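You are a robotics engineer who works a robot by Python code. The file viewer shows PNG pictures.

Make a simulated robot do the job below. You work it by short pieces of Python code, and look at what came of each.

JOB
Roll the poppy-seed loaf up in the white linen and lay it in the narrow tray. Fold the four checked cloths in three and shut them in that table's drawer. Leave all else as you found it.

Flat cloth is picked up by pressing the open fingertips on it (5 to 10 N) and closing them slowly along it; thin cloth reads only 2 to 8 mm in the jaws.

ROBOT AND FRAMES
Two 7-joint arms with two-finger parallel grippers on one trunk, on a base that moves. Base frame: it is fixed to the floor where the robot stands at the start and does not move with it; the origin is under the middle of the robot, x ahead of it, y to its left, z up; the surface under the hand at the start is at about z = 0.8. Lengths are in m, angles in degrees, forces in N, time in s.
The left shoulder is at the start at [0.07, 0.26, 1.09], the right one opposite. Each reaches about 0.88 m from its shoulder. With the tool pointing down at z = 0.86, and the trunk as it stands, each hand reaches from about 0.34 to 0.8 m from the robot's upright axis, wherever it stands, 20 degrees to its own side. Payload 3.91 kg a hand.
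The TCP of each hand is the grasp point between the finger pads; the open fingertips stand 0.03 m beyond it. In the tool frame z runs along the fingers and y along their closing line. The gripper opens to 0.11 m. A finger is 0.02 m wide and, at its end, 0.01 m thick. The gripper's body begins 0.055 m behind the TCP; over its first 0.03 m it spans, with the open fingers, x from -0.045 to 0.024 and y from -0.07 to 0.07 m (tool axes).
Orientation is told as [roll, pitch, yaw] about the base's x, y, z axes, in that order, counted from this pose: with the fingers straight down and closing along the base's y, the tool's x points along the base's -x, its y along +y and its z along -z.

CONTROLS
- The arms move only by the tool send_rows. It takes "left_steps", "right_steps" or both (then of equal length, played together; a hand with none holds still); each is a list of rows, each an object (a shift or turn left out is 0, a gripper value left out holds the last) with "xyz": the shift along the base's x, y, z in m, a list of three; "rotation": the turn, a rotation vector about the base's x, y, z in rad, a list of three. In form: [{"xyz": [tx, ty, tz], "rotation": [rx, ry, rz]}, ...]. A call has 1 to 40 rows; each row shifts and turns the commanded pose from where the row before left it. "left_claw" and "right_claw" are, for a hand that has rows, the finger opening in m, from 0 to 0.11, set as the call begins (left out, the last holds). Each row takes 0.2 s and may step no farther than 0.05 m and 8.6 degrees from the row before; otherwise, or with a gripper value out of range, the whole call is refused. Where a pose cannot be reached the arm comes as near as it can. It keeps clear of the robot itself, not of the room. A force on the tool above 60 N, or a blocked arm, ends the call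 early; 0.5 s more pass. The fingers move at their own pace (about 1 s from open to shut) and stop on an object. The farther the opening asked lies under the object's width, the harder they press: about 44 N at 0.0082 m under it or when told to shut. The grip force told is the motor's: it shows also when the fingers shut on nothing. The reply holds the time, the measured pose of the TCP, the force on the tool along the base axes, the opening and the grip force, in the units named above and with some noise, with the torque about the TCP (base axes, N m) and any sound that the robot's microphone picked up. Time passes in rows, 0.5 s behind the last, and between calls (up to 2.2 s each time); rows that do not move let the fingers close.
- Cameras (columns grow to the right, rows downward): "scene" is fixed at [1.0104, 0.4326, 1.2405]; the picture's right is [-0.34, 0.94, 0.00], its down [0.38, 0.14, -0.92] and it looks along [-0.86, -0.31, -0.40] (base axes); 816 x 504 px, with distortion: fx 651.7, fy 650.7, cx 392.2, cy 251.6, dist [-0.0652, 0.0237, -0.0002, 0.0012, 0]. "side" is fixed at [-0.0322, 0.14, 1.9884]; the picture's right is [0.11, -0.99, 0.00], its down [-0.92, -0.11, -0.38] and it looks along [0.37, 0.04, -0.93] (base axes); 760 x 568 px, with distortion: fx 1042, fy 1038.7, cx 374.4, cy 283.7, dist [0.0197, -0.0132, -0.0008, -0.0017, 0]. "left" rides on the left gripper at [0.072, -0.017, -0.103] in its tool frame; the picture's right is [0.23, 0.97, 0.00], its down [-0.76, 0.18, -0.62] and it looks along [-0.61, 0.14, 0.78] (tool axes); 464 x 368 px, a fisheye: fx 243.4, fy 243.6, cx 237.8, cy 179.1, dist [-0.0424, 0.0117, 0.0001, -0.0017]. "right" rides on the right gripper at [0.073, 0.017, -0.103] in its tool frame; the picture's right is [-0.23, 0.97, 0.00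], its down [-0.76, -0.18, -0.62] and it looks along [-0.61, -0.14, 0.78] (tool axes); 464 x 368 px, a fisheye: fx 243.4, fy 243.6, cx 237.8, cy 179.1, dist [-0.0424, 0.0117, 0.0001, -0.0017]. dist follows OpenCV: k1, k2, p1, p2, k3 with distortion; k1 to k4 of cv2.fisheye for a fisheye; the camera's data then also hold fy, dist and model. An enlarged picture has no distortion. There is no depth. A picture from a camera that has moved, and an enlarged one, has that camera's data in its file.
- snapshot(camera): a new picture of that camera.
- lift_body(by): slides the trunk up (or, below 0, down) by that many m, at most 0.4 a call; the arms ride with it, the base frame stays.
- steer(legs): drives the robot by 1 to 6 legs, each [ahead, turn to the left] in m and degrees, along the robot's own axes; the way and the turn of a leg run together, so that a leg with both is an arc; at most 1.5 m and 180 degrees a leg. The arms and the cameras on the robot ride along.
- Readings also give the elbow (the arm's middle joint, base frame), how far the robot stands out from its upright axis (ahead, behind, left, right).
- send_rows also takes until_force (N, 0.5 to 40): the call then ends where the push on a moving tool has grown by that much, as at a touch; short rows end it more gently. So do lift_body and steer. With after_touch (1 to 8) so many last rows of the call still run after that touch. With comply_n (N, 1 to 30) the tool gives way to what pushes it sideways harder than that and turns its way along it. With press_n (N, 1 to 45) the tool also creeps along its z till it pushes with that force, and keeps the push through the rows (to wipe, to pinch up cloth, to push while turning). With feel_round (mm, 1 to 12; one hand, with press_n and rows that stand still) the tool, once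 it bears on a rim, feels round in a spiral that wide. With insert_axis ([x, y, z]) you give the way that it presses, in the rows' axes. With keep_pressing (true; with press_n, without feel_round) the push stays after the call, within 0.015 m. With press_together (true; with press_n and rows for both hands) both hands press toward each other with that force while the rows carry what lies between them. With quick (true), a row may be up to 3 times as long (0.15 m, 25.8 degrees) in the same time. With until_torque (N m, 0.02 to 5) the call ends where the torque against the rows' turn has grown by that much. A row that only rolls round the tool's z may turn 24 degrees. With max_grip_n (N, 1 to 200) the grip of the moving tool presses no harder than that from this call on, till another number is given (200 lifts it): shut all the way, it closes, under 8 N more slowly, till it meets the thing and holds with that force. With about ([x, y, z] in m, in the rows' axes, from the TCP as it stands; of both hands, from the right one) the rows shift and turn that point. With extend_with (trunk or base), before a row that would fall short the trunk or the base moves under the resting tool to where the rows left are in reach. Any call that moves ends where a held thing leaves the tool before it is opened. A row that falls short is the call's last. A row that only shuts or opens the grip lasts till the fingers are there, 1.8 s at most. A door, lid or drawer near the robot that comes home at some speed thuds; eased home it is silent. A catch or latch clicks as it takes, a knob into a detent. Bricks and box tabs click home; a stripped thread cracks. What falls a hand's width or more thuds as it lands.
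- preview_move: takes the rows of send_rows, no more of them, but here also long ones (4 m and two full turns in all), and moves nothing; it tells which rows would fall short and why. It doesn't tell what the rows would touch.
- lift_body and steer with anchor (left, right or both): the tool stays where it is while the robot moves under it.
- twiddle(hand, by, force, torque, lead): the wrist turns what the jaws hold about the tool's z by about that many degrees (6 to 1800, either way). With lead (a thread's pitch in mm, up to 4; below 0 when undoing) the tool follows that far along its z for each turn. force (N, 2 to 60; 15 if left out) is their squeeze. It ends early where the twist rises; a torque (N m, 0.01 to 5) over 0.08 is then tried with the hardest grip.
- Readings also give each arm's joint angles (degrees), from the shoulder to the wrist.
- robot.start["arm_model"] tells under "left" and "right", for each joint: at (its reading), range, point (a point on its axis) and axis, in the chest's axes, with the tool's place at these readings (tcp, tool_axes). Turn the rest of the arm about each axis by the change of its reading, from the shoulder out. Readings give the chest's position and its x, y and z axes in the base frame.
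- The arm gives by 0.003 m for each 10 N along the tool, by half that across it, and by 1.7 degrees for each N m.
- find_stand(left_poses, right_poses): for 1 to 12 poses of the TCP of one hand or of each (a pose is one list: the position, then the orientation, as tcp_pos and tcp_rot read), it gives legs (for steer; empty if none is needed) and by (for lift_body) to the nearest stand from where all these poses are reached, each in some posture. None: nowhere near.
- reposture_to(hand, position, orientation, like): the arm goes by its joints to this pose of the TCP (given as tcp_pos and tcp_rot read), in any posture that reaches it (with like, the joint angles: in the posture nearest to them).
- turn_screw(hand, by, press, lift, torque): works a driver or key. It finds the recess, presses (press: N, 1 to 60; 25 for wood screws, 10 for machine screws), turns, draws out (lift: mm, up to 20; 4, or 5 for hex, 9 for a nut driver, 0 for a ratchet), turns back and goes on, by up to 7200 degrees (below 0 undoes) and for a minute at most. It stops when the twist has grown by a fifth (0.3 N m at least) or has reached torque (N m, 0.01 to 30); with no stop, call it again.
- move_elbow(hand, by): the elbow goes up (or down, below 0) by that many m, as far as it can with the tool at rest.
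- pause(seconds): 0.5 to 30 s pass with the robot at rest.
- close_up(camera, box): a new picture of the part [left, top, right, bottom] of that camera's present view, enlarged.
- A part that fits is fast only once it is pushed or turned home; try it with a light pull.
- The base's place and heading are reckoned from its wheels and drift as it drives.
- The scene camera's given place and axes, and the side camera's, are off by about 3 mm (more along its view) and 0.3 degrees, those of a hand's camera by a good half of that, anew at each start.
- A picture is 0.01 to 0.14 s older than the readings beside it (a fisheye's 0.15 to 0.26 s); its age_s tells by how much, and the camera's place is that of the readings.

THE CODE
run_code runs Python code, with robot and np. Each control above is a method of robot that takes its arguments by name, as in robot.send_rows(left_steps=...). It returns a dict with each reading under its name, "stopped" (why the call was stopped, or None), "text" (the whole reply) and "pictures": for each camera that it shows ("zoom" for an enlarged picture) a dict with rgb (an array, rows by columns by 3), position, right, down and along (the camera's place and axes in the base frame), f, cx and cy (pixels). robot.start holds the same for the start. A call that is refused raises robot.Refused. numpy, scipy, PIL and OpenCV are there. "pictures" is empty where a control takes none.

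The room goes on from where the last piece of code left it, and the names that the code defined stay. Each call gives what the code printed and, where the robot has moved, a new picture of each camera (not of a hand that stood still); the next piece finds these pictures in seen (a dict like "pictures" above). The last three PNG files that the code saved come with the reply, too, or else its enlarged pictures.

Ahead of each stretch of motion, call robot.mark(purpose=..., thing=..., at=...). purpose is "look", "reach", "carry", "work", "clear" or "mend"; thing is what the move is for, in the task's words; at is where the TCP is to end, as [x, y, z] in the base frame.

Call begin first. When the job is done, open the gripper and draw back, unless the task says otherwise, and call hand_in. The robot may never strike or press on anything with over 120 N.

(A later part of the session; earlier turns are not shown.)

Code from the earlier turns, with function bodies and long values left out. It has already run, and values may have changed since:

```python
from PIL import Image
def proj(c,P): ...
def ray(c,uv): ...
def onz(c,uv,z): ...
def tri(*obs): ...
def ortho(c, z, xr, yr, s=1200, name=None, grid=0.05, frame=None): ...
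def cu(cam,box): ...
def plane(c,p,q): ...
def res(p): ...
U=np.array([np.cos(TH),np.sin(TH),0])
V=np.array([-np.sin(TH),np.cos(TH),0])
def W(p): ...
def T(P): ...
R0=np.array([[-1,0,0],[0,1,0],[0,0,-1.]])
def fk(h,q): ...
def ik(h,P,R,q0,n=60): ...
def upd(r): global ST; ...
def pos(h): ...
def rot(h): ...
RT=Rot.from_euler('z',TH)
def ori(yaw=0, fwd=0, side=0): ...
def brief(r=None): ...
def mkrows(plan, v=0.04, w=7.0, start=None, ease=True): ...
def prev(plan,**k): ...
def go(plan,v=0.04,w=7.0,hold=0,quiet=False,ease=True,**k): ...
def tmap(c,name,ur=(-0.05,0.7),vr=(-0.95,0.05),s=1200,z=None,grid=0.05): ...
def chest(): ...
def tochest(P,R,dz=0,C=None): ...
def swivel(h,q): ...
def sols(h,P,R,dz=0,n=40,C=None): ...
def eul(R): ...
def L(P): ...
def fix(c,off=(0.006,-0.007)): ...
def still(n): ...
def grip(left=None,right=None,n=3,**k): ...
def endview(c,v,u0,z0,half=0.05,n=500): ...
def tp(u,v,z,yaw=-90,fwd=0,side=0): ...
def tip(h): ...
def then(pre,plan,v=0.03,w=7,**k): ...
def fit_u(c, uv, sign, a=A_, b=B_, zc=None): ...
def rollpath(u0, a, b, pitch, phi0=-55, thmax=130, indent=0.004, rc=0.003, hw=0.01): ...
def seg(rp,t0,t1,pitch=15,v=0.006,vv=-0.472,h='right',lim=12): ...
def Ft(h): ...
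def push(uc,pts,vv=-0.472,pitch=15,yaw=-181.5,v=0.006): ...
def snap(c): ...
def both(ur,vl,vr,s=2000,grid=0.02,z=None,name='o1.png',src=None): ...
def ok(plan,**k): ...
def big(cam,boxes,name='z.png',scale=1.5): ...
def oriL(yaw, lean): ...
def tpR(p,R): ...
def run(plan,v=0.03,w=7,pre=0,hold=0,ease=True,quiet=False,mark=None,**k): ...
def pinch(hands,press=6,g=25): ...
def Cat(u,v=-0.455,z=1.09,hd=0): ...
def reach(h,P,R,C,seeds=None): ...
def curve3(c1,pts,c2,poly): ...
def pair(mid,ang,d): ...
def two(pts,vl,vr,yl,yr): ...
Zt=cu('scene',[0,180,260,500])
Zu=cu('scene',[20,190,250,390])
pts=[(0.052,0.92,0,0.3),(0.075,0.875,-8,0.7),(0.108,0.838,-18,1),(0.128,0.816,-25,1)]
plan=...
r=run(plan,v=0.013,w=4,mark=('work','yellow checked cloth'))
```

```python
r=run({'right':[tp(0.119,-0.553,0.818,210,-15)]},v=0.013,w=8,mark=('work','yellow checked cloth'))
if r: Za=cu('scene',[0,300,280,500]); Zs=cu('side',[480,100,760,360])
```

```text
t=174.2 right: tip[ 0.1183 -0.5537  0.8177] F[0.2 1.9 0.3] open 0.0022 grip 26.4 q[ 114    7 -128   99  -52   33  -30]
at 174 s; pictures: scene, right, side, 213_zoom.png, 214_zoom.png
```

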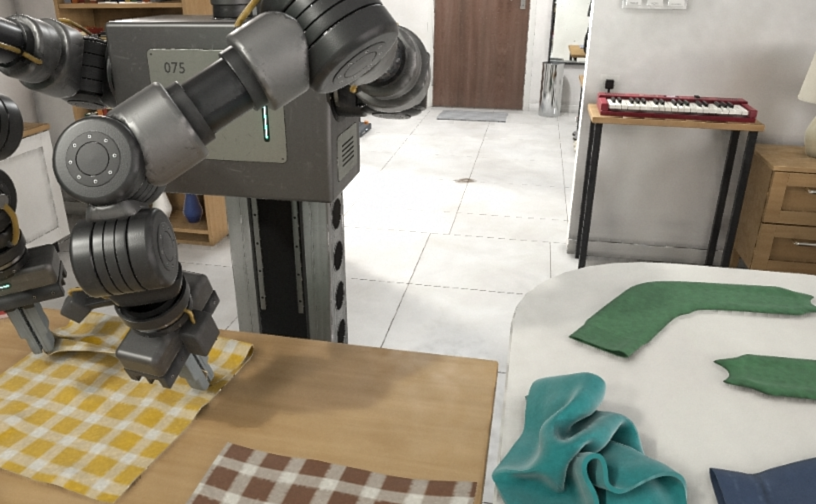

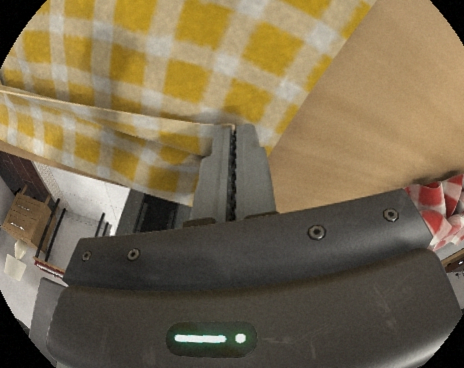

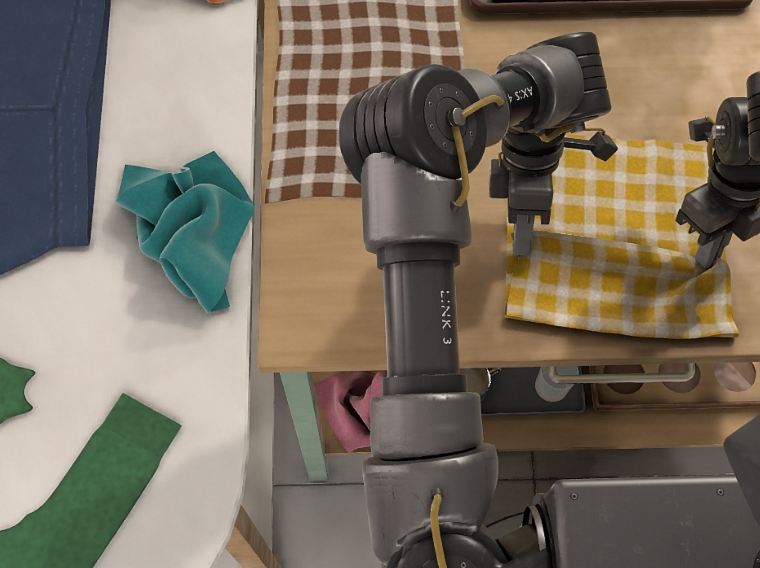

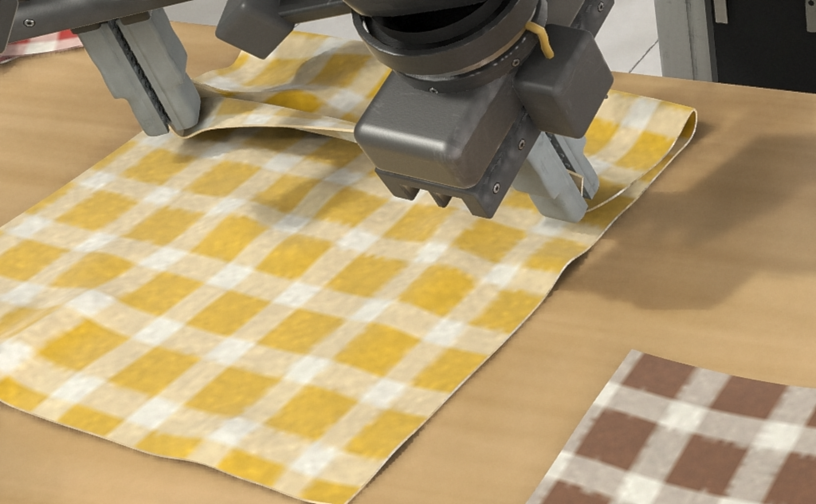

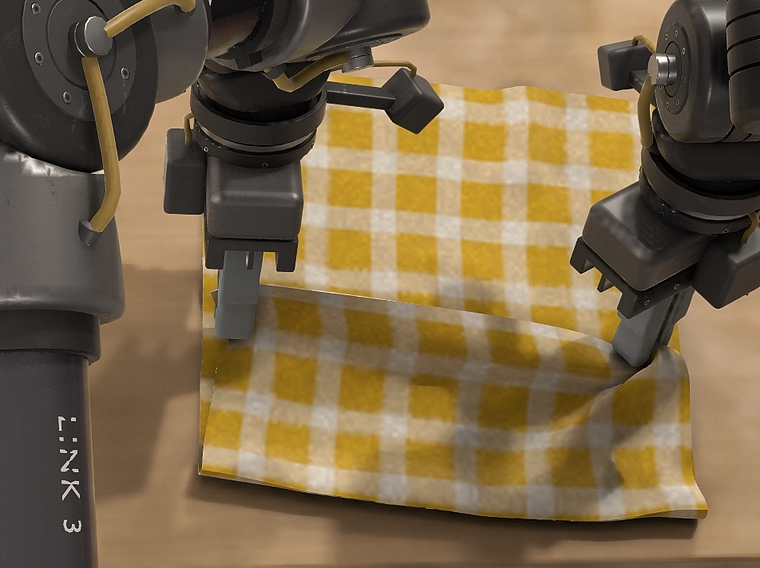

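```python
plan={'left':[tp(0.152,-0.328,0.826,-276,-24),tp(0.185,-0.335,0.862,-276,-12)],'right':[tp(0.128,-0.562,0.828,210,-15),tp(0.165,-0.572,0.865,195,-8)]}
r=run(plan,v=[0.008,0.02],pre=2,mark=('clear','yellow checked cloth'),left_claw=0.03,right_claw=0.03)
plan={'left':[tp(0.25,-0.352,0.865,-276,-4),tp(0.293,-0.362,0.845,-276,0)],'right':[tp(0.225,-0.575,0.868,135,-2),tp(0.272,-0.565,0.845,84,0)]}
r=run(plan,v=0.03,w=8,mark=('reach','yellow checked cloth'),left_claw=0.045,right_claw=0.045)
def sidemap(name='o2.png',ur=(-0.02,0.36),vr=(-0.64,-0.28),box=(480,100,760,380)):
    z=cu('side',box); tmap(fix(z),name,ur,vr,2000,grid=0.02); return z
both((0.0,0.36),(-0.62,-0.28),(-0.64,-0.30),s=2000,src={'left':snap('left'),'right':snap('right')}); Zs=sidemap()
```

```text
t=176.9 left: tip[ 0.1848 -0.3352  0.8628] F[-0.1 -0.4  0.1] open 0.03 grip 0.1 q[ 116    7 -127   85  -62   40 -110]
 t=176.9 right: tip[ 0.165  -0.5726  0.8652] F[0.  0.1 0.1] open 0.0302 grip 0.0 q[ 119    9 -127   95  -57   34  -21]
 t=180.4 left: tip[ 0.293  -0.3613  0.8445] F[-0.5 -0.3  0.1] open 0.045 grip 0.1 q[ 109   -2 -129   60  -64   36 -122]
 t=180.4 right: tip[ 0.272  -0.5643  0.8445] F[ 0.1 -0.1  0.1] open 0.0452 grip 0.1 q[ 106    5 -116   66  -74   25   67]
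at 180 s; pictures: scene, right, left, side, o1.png, o2.png
```

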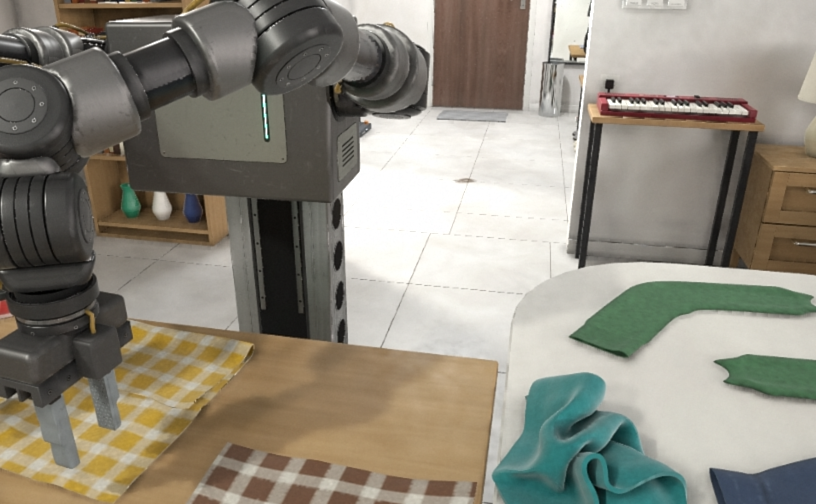

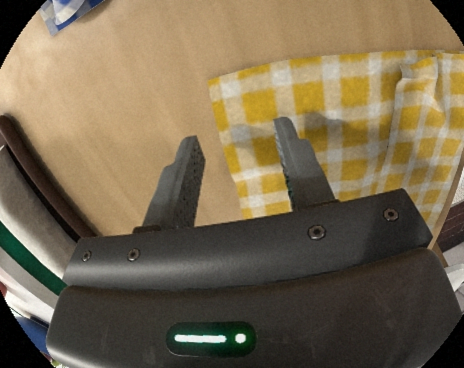

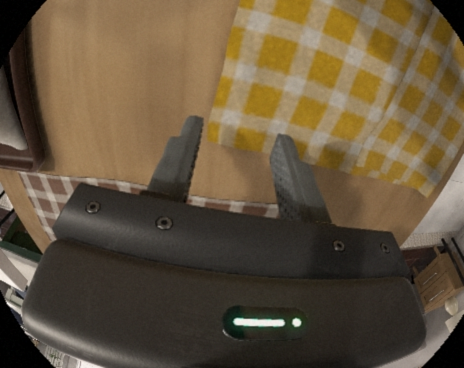

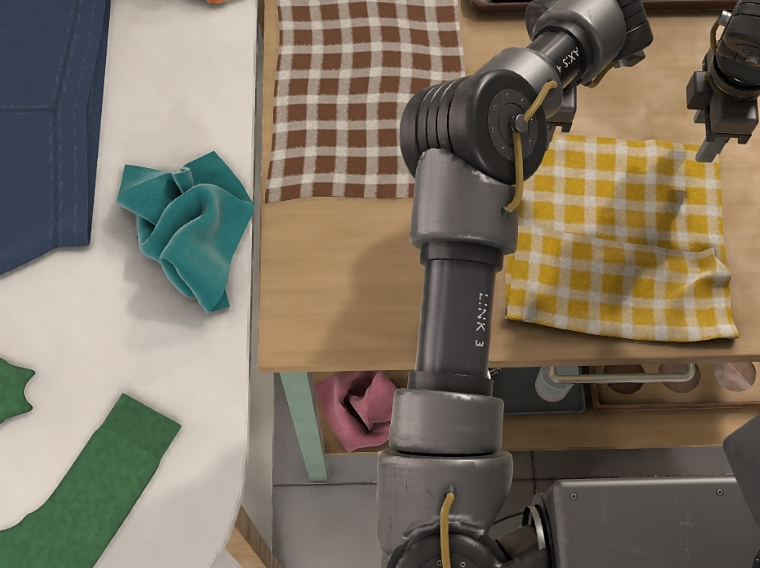

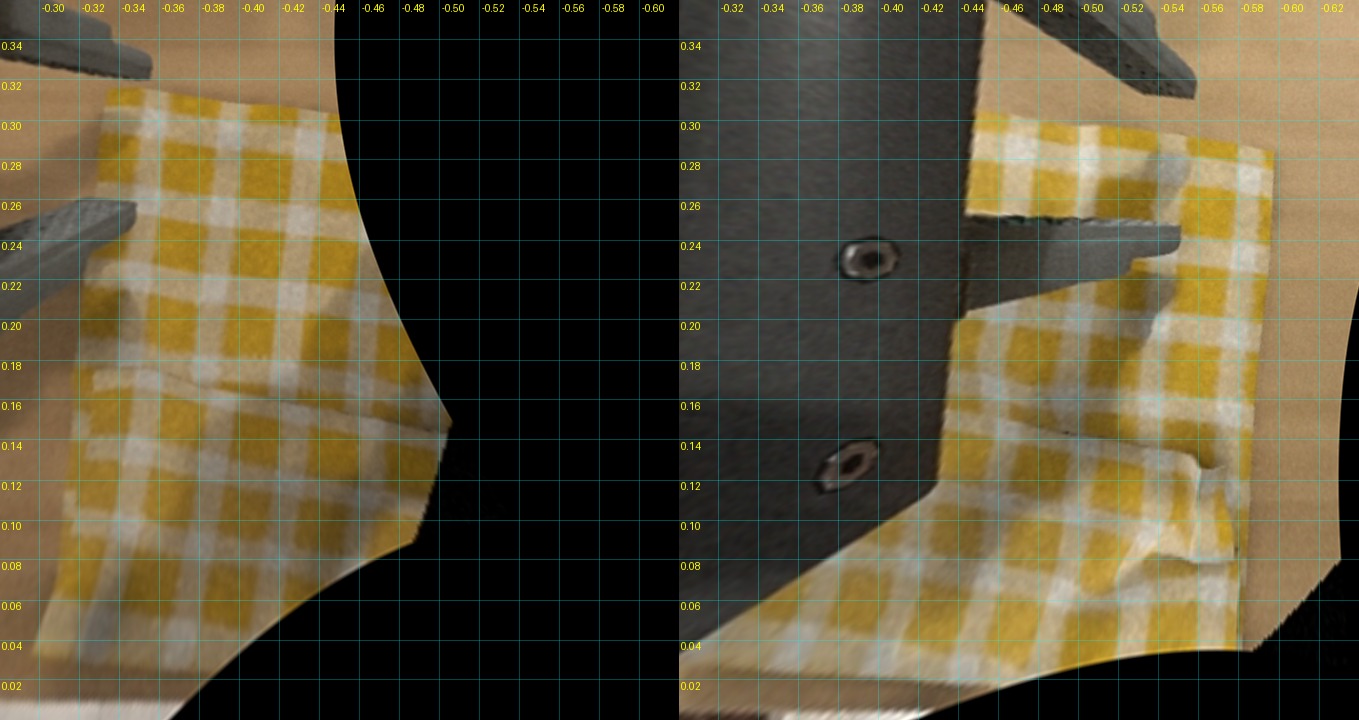

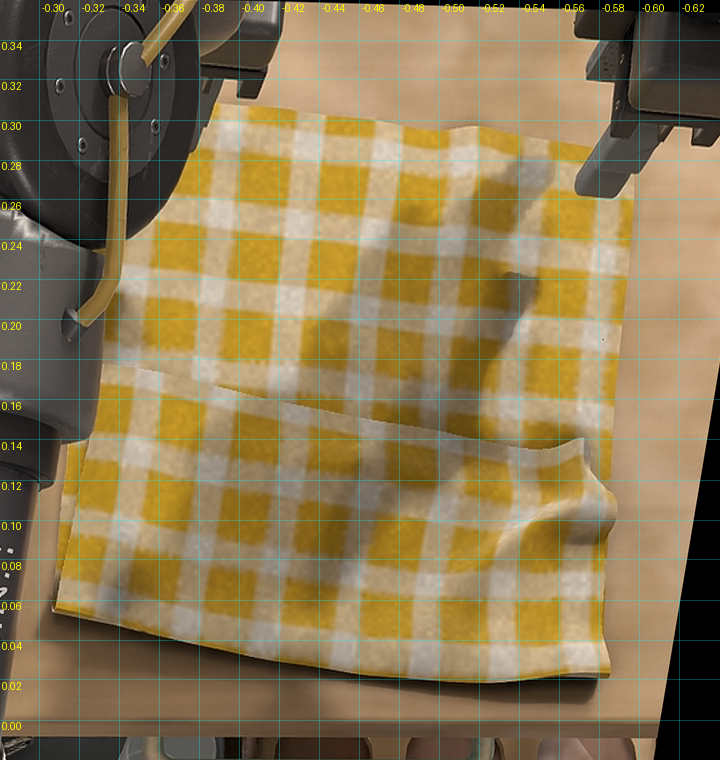

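```python
r=run({'left':[tp(0.294,-0.364,0.806,-276,0)],'right':[tp(0.2705,-0.566,0.806,84,0)]},v=0.014,mark=('reach','yellow checked cloth'))
pinch(['left','right'])
Zs=sidemap()
```

```text
t=181.5 left: tip[ 0.2938 -0.364   0.8059] F[-0.1 -0.3  0. ] open 0.045 grip 0.1 q[ 105   -2 -130   59  -61   32 -121]
 t=181.5 right: tip[ 0.2707 -0.566   0.8064] F[ 0.1 -0.   0.2] open 0.0452 grip 0.0 q[ 102    5 -116   67  -71   21   68]
pressed [(array([ 0.294 , -0.3638,  0.8013]), array([ 0. , -0.5,  4.4])), (array([ 0.2701, -0.5659,  0.8017]), array([ 0.6, -0.1,  4. ]))]
shut [(array([ 0.2936, -0.3637,  0.8011]), array([-1.4, -0.5,  6.3]), 0.0024, 27.1), (array([ 0.2698, -0.5654,  0.8027]), array([-1. ,  1. ,  5.9]), 0.0026, 26.8)] None
at 186 s; pictures: scene, right, left, side, o2.png
```

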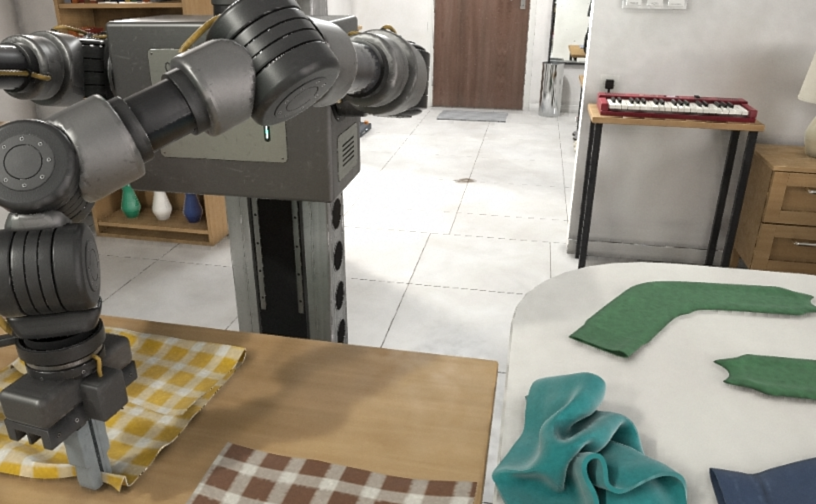

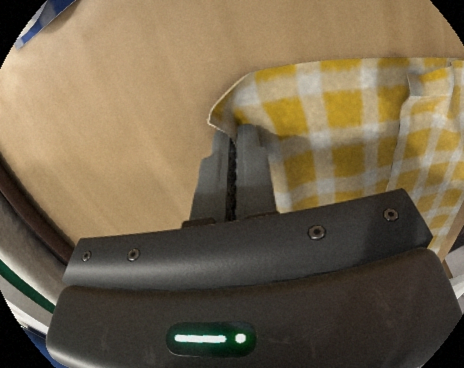

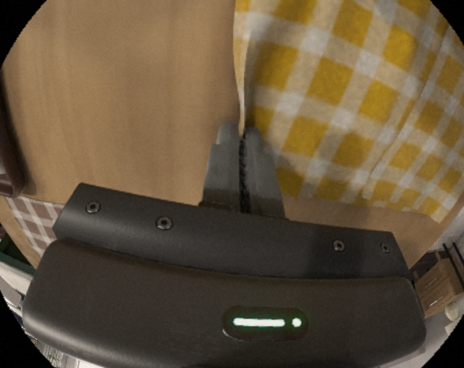

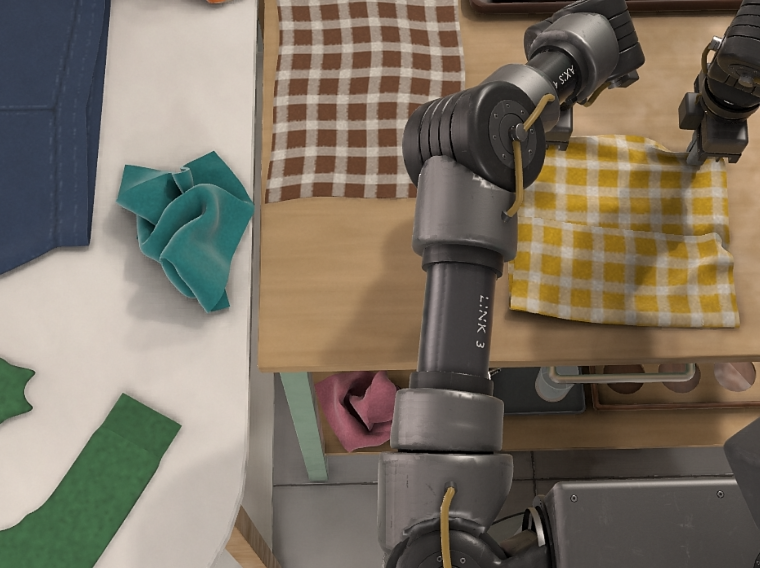

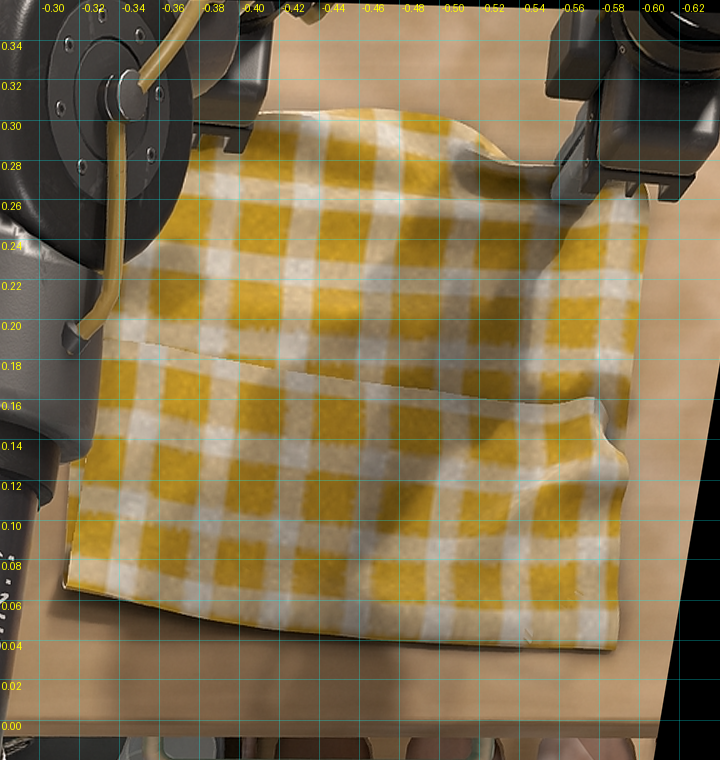

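```python
def foldpath(p0,p1,h,f1,yaw,z1=0.818,f0=0):
    out=[]
    for s,k in [(0.08,0.35),(0.28,0.8),(0.5,1.0),(0.72,0.82),(0.9,0.42),(1.0,0)]:
        u=p0[0]+(p1[0]-p0[0])*s; v=p0[1]+(p1[1]-p0[1])*s; zb=0.802+(z1-0.802)*s
        out.append(tp(u,v,zb+k*h,yaw,f0+(f1-f0)*min(1,max(0,(s-0.15)/0.75))))
    return out
plan={'left':foldpath((0.2936,-0.3637),(0.093,-0.349),0.078,22,-275),'right':foldpath((0.2698,-0.5654),(0.081,-0.550),0.074,22,85)}
r=run(plan,v=0.016,w=4,mark=('work','yellow checked cloth'))
if r: Za=cu('scene',[0,300,280,500]); Zs=cu('side',[480,140,760,360])
```

```text
t=189.9 left: tip[ 0.0932 -0.349   0.8142] F[-0.8 -0.6  0. ] open 0.0025 grip 27.2 q[ 113    6 -118  133  -68  -18  -62]
 t=189.9 right: tip[ 0.0814 -0.551   0.8156] F[ 0.8 -0.1  0.2] open 0.0025 grip 26.2 q[ 114    3 -118  135  -68  -18  133]
at 190 s; pictures: scene, right, left, side, 232_zoom.png, 233_zoom.png
```

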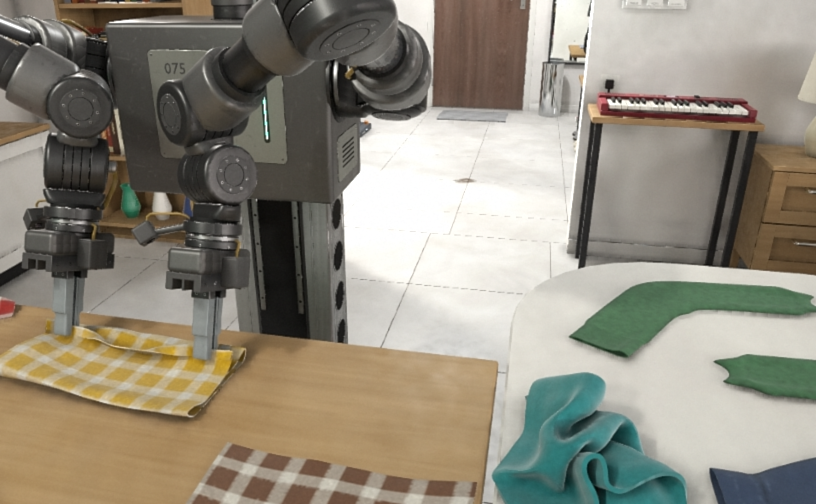

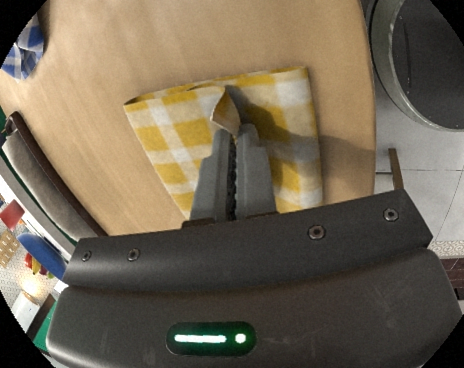

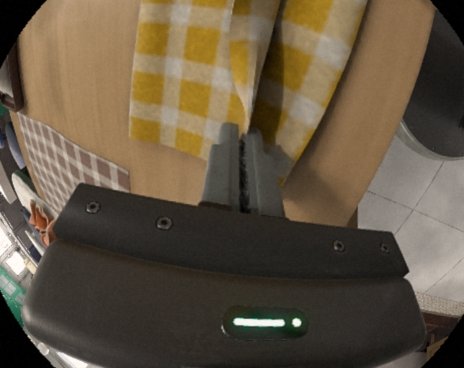

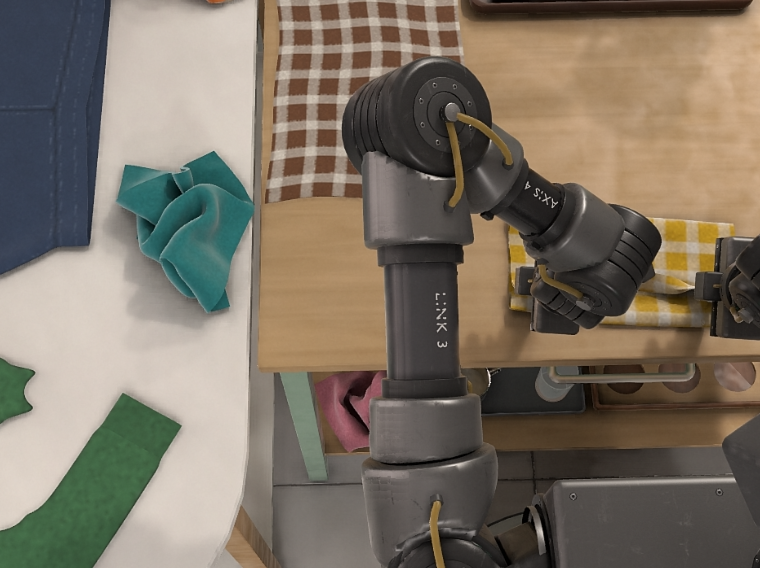

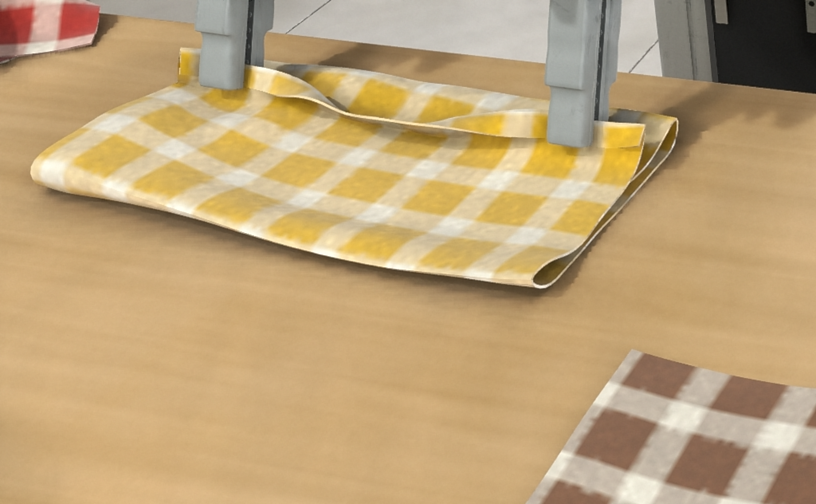

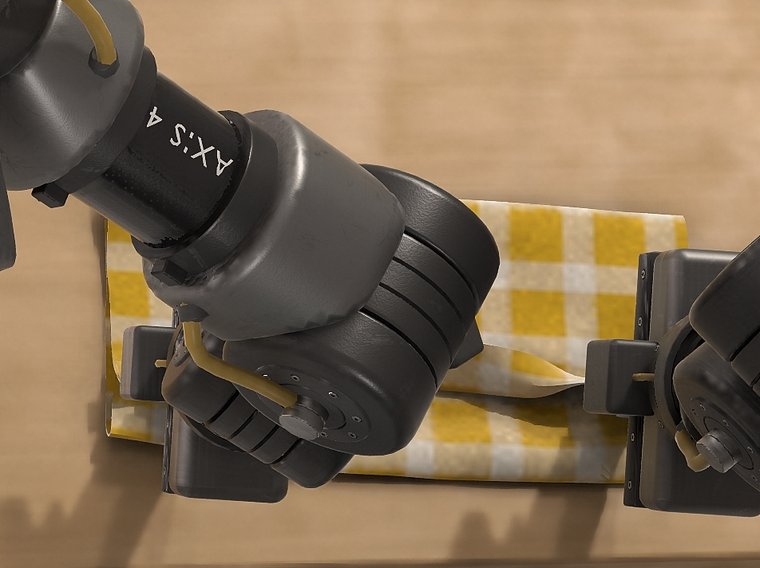

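```python
plan={'left':[tp(0.081,-0.349,0.822,-275,20),tp(0.072,-0.349,0.835,-275,15),tp(0.07,-0.34,0.875,-270,4)],'right':[tp(0.069,-0.551,0.822,85,20),tp(0.060,-0.551,0.835,85,15),tp(0.06,-0.56,0.875,90,4)]}
r=run(plan,v=[0.005,0.008,0.025],pre=1,mark=('clear','yellow checked cloth'),left_claw=0.03,right_claw=0.03)
if r: Za=cu('scene',[0,300,280,500]); Zs=cu('side',[480,140,760,400])
```

```text
t=192.7 left: tip[ 0.0707 -0.3398  0.8763] F[-0.5 -0.2  0.2] open 0.0305 grip 0.1 q[ 119   16 -111  127  -65   12  -71]
 t=192.7 right: tip[ 0.06   -0.5595  0.8754] F[ 0.3 -0.   0. ] open 0.0295 grip 0.1 q[ 120   14 -110  128  -64   12  112]
at 193 s; pictures: scene, right, left, side, 237_zoom.png, 238_zoom.png
```

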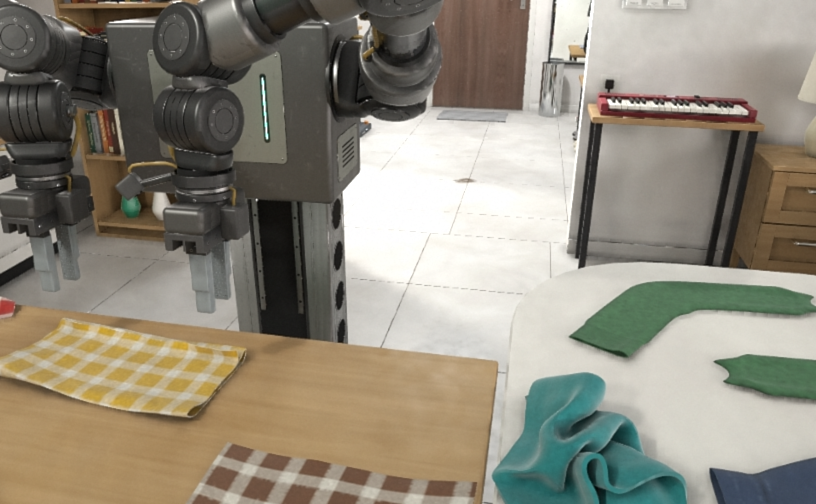

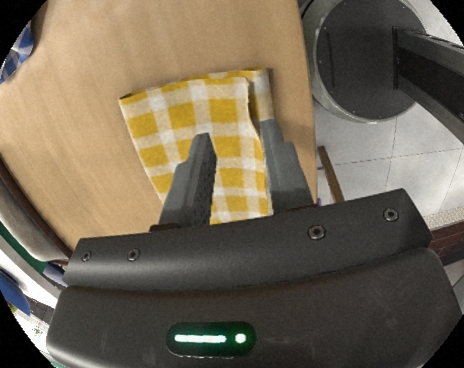

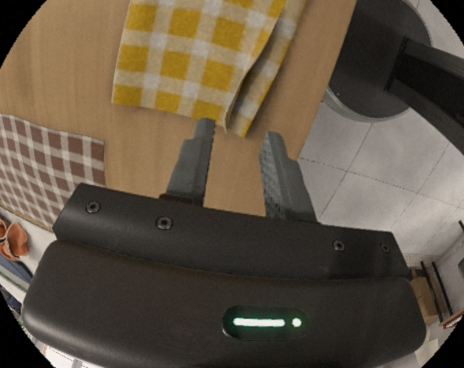

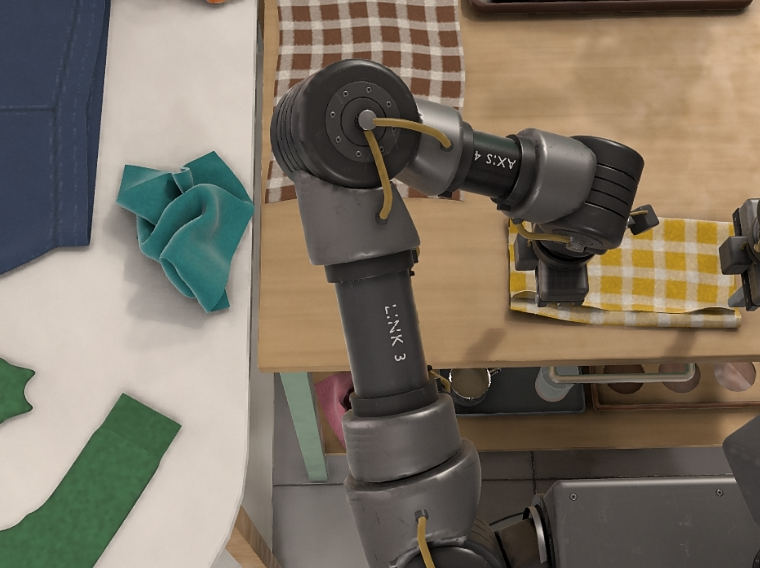

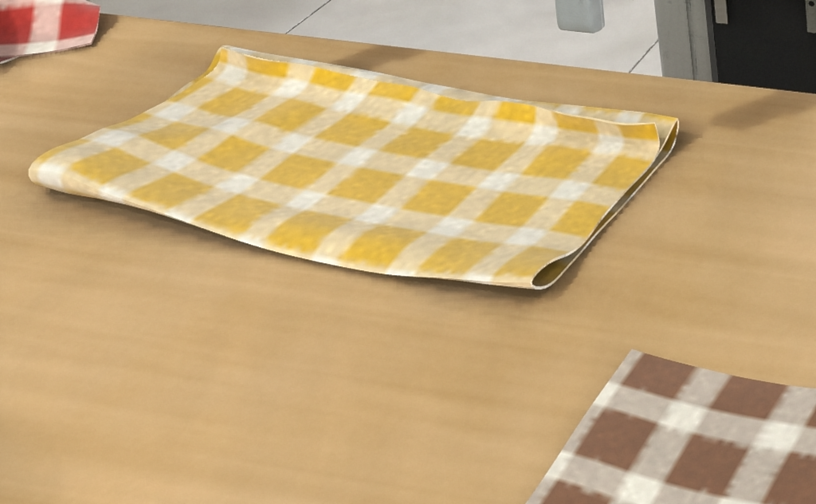

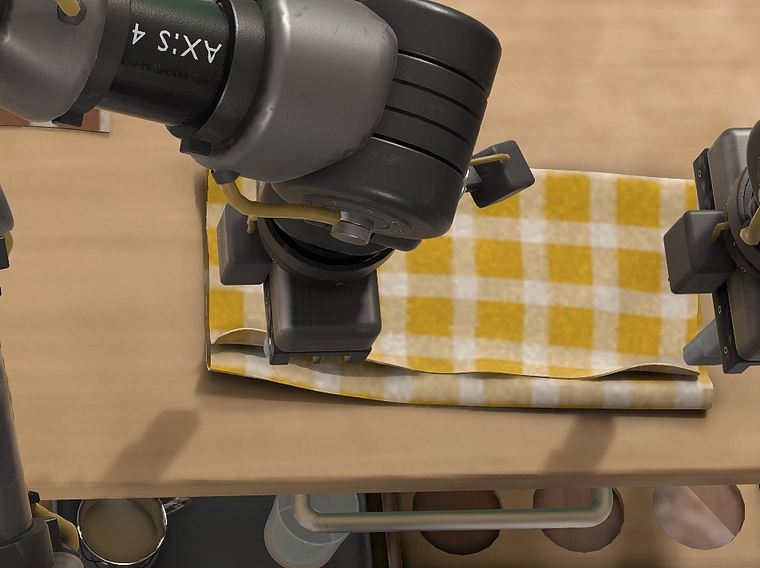

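```python
robot.mark(purpose='reach',thing="table's drawer",at=L(W([-0.2,-0.56,0.905])))
r=upd(robot.steer(legs=[[-0.26,0]])); brief()
Zh=cu('side',[520,330,720,420])
```

```text
t=194.9 stopped=None
 left: T[-0.1966 -0.3373  0.9062] rot[-4.0, 0.1, 98.5] F[-0.1, -0.2, 0.3] open 0.0305 grip 0.1 q[119.4, 15.8, -110.8, 126.9, -64.7, 11.7, -70.7] elb[-0.216 -0.117  1.262]
 right: T[-0.2054 -0.5571  0.9054] rot[-4.1, 0.0, 98.4] F[0.4, 0.0, 0.2] open 0.0295 grip 0.1 q[119.7, 13.9, -110.3, 128.2, -64.2, 11.4, 112.4] elb[-0.21  -0.775  1.265]
 base T[-0.6103 -0.4539] hd 0.4 chest z 1.0889
at 195 s; pictures: scene, right, left, side, 241_zoom.png
```

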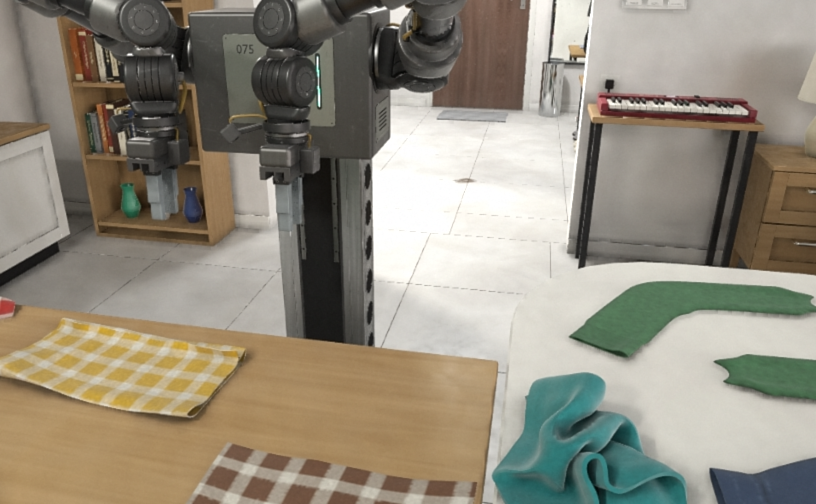

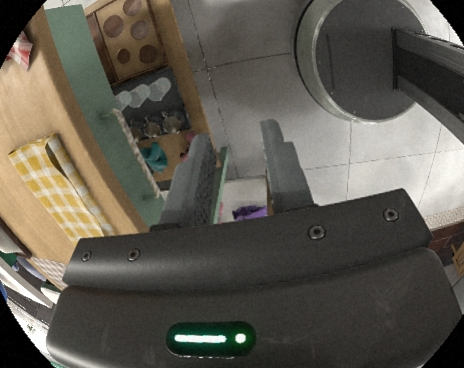

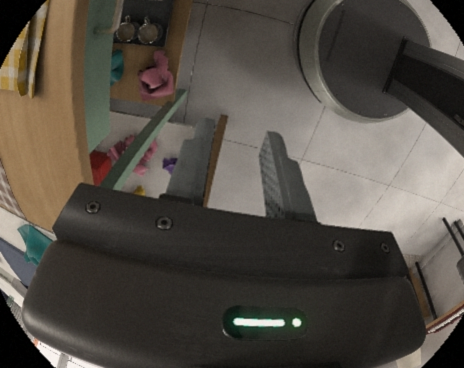

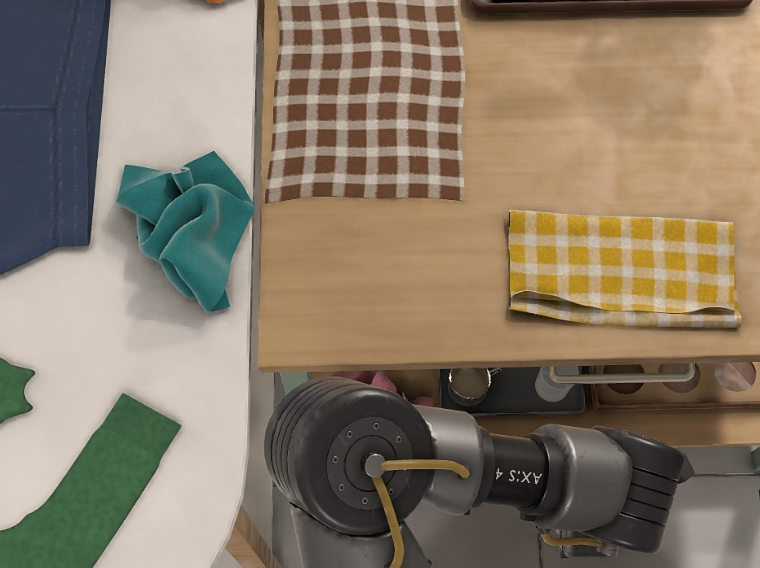

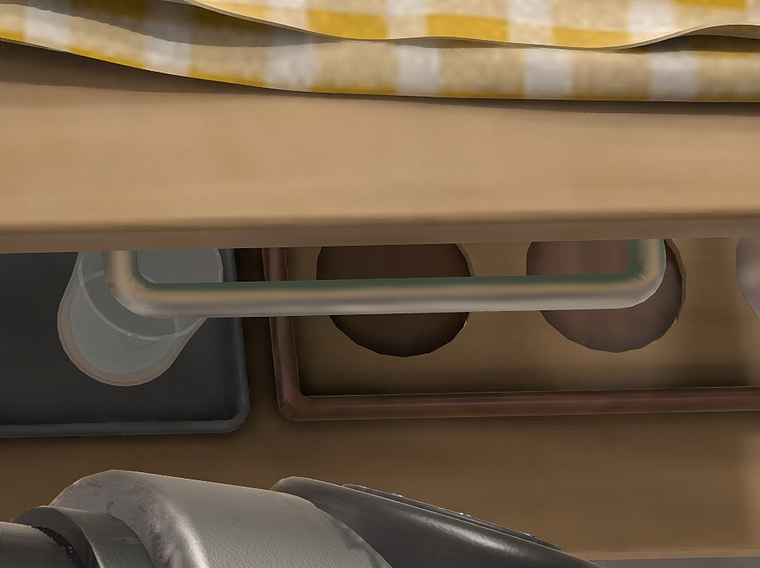

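```python
Zr=big('right',[[70,80,200,220]],'z1.png',2)[0]; Zr2=big('right',[[20,0,240,240]],'z2.png',2)[0]; Zl=big('left',[[60,0,200,200]],'z3.png',2)[0]
```

```text
at 195 s; pictures: z1.png, z2.png, z3.png
```

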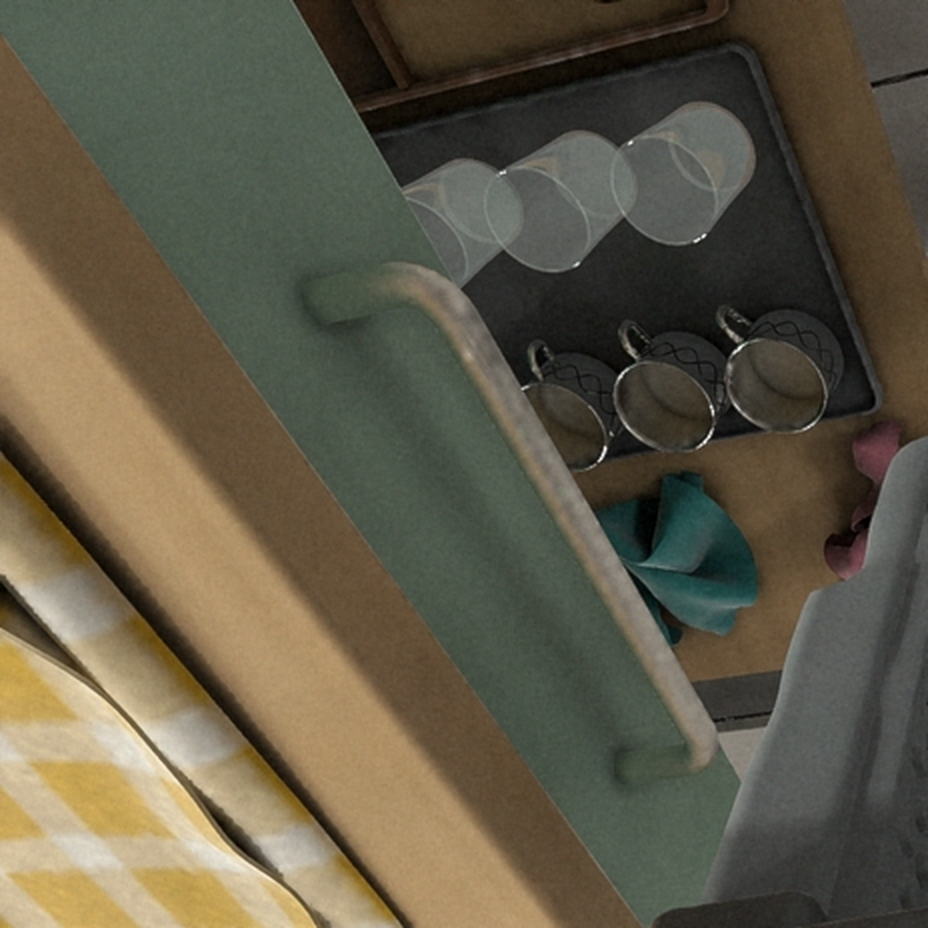

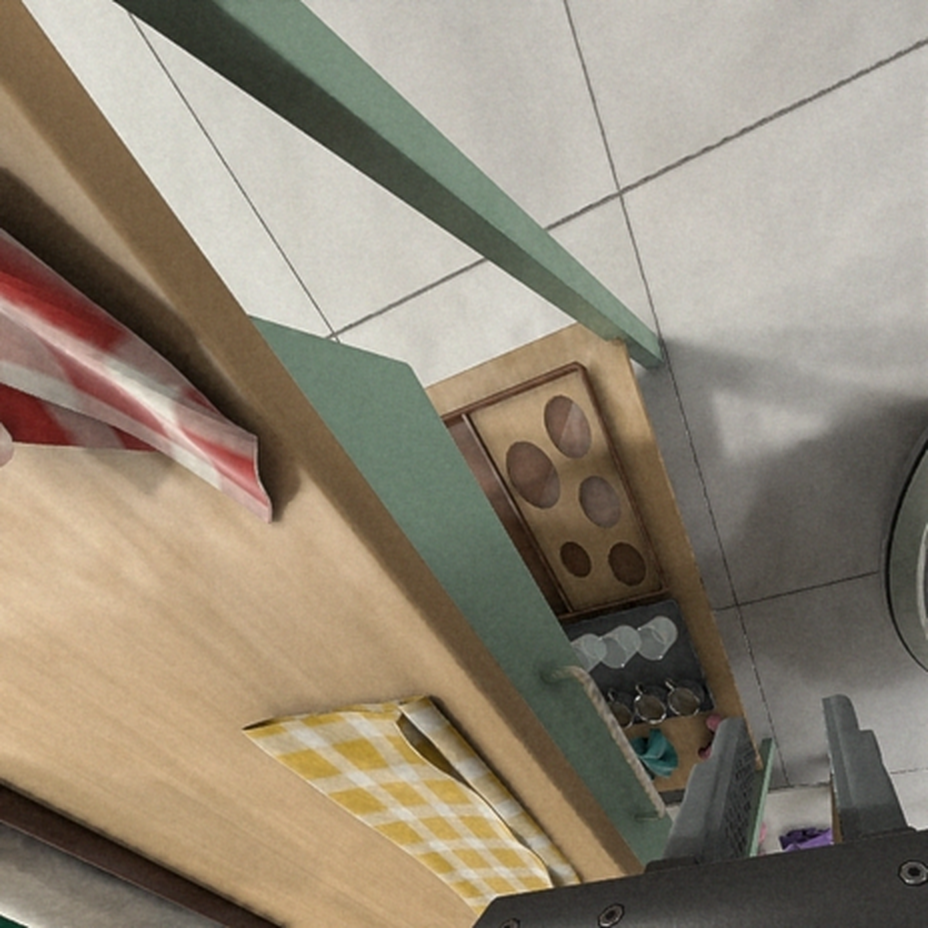

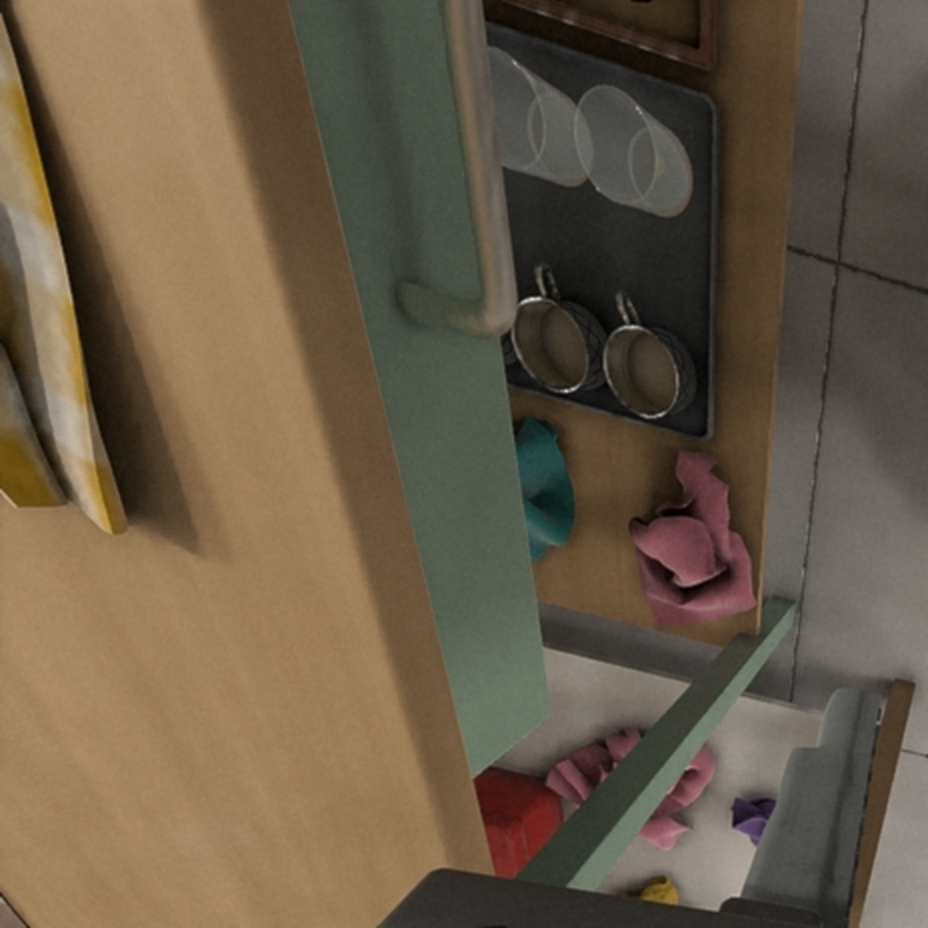

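```python
h2=lambda x,y:(x/2,y/2)
print('left bend',[ (T(p),e) for p,e in [tri((Zr,h2(700,755)),(Zl,h2(495,318))),tri((Zr,h2(700,755)),(Zl,h2(495,318)),(fix(Zh),(130,295)))]])
p,e=tri((Zr,h2(430,285)),(fix(Zh),(642,285))); print('right bend',T(p),e)
p,e=tri((Zr,h2(625,767)),(Zl,h2(410,300))); print('left foot',T(p),e); uf=T(p)[0]
def onu(c,uv,u):
    o,d=ray(c,uv); o=T(o); d=np.array([d@U,d@V,d[2]]); return o+d*(u-o[0])/d[0]
print('front corners',onu(Zr2,h2(408,363),uf),onu(Zl,h2(551,716),uf))
print('table edge',T(onz(Zl,h2(290,330),0.8)),T(onz(Zr,h2(250,500),0.8)),'underside',onu(Zr,h2(350,525),0.0))
print('bar',[onu(Zr,h2(*uv),-0.012) for uv in[(480,370),(560,500),(650,650)]])
```

```text
left bend [(array([ 0.0017, -0.3766,  0.7044]), [0.0014, 0.0014]), (array([ 0.0039, -0.3763,  0.7032]), [0.0008, 0.0027, 0.0026])]
right bend [ 0.0052 -0.5507  0.6995] [0.0016, 0.0016]
left foot [ 0.0336 -0.3744  0.7031] [0.0012, 0.0012]
front corners [ 0.0336 -0.7558  0.6481] [ 0.0336 -0.1724  0.6502]
table edge [-0.0023 -0.3711  0.8   ] [-0.0059 -0.5416  0.8   ] underside [ 0.     -0.5207  0.7759]
bar [array([-0.012 , -0.5316,  0.7203]), array([-0.012 , -0.4901,  0.7192]), array([-0.012 , -0.4339,  0.7188])]
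at 195 s; pictures: none, as the robot has not moved
```

```python
plan={'right':[tp(-0.14,-0.53,0.81,90,30),tp(-0.07,-0.485,0.742,90,58),tp(-0.035,-0.475,0.7205,90,65)]}
full={'right':plan['right']+[tp(0.013,-0.475,0.698,90,65),tp(-0.205,-0.475,0.698,90,65)]}
if ok(full):
    r=run(plan,v=0.03,mark=('reach',"table's drawer"),right_claw=0.04)
    if r: Zr3=big('right',[[140,20,340,220]],'z1.png',2)[0]
```

```text
right hand would fall short: row 14, 24, 25, 26, 27, 28 (row 14: joint 2, 5 at its end (1 is at the shoulder); short by 0.007 m and 2.0 degrees; another posture of the arm reaches the last pose; with extend_with the robot looks for a place from which the rows are in reach)
at 195 s; pictures: scene, side
```

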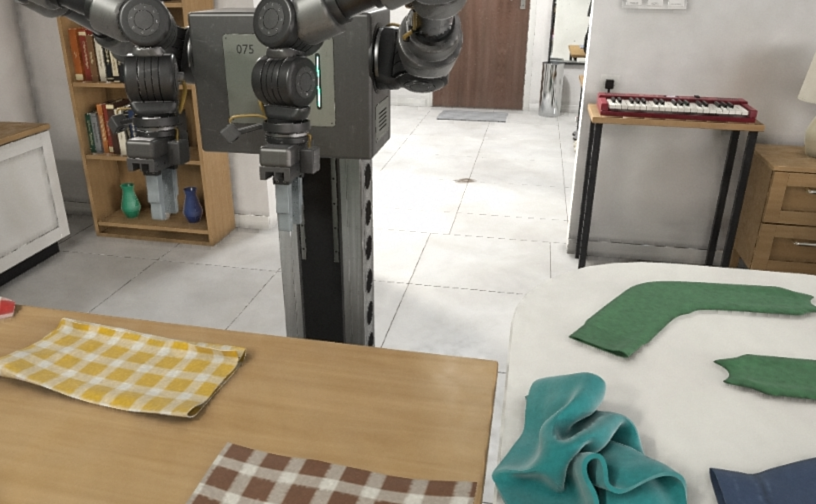

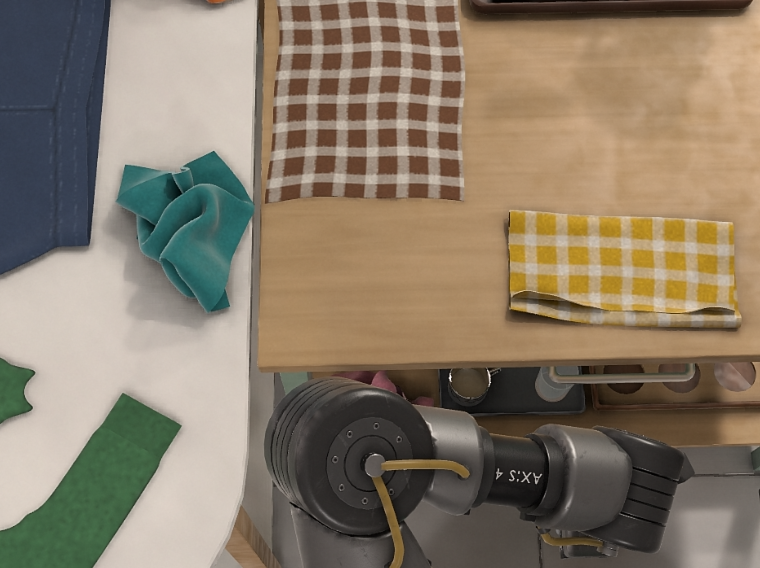

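```python
for sd in (20,30):
    Rh=ori(90,65,sd); zt=(RT.inv()*Rh).as_matrix()@R0[:,2]; ph=np.array([0.012,-0.485,0.6985])
    plan={'right':[tp(-0.14,-0.545,0.81,90,30,sd/2),tpR(ph-0.095*zt+[0,0,0.005],ori(90,58,sd)),tpR(ph-0.05*zt,Rh)]}
    full={'right':plan['right']+[tpR(ph,Rh),tpR(ph-[0.215,0,0],Rh)]}
    if ok(full):
        r=run(plan,v=0.03,mark=('reach',"table's drawer"),right_claw=0.04)
        if r: Zr3=big('right',[[140,20,340,220]],'z1.png',2)[0]; break
```

```text
every row is in reach
 t=198.3 right: tip[-0.0302 -0.5023  0.7177] F[0.4 0.6 0.2] open 0.0395 grip 0.0 q[  76   17 -141  107   53  -64   -5]
at 198 s; pictures: scene, right, side, z1.png
```

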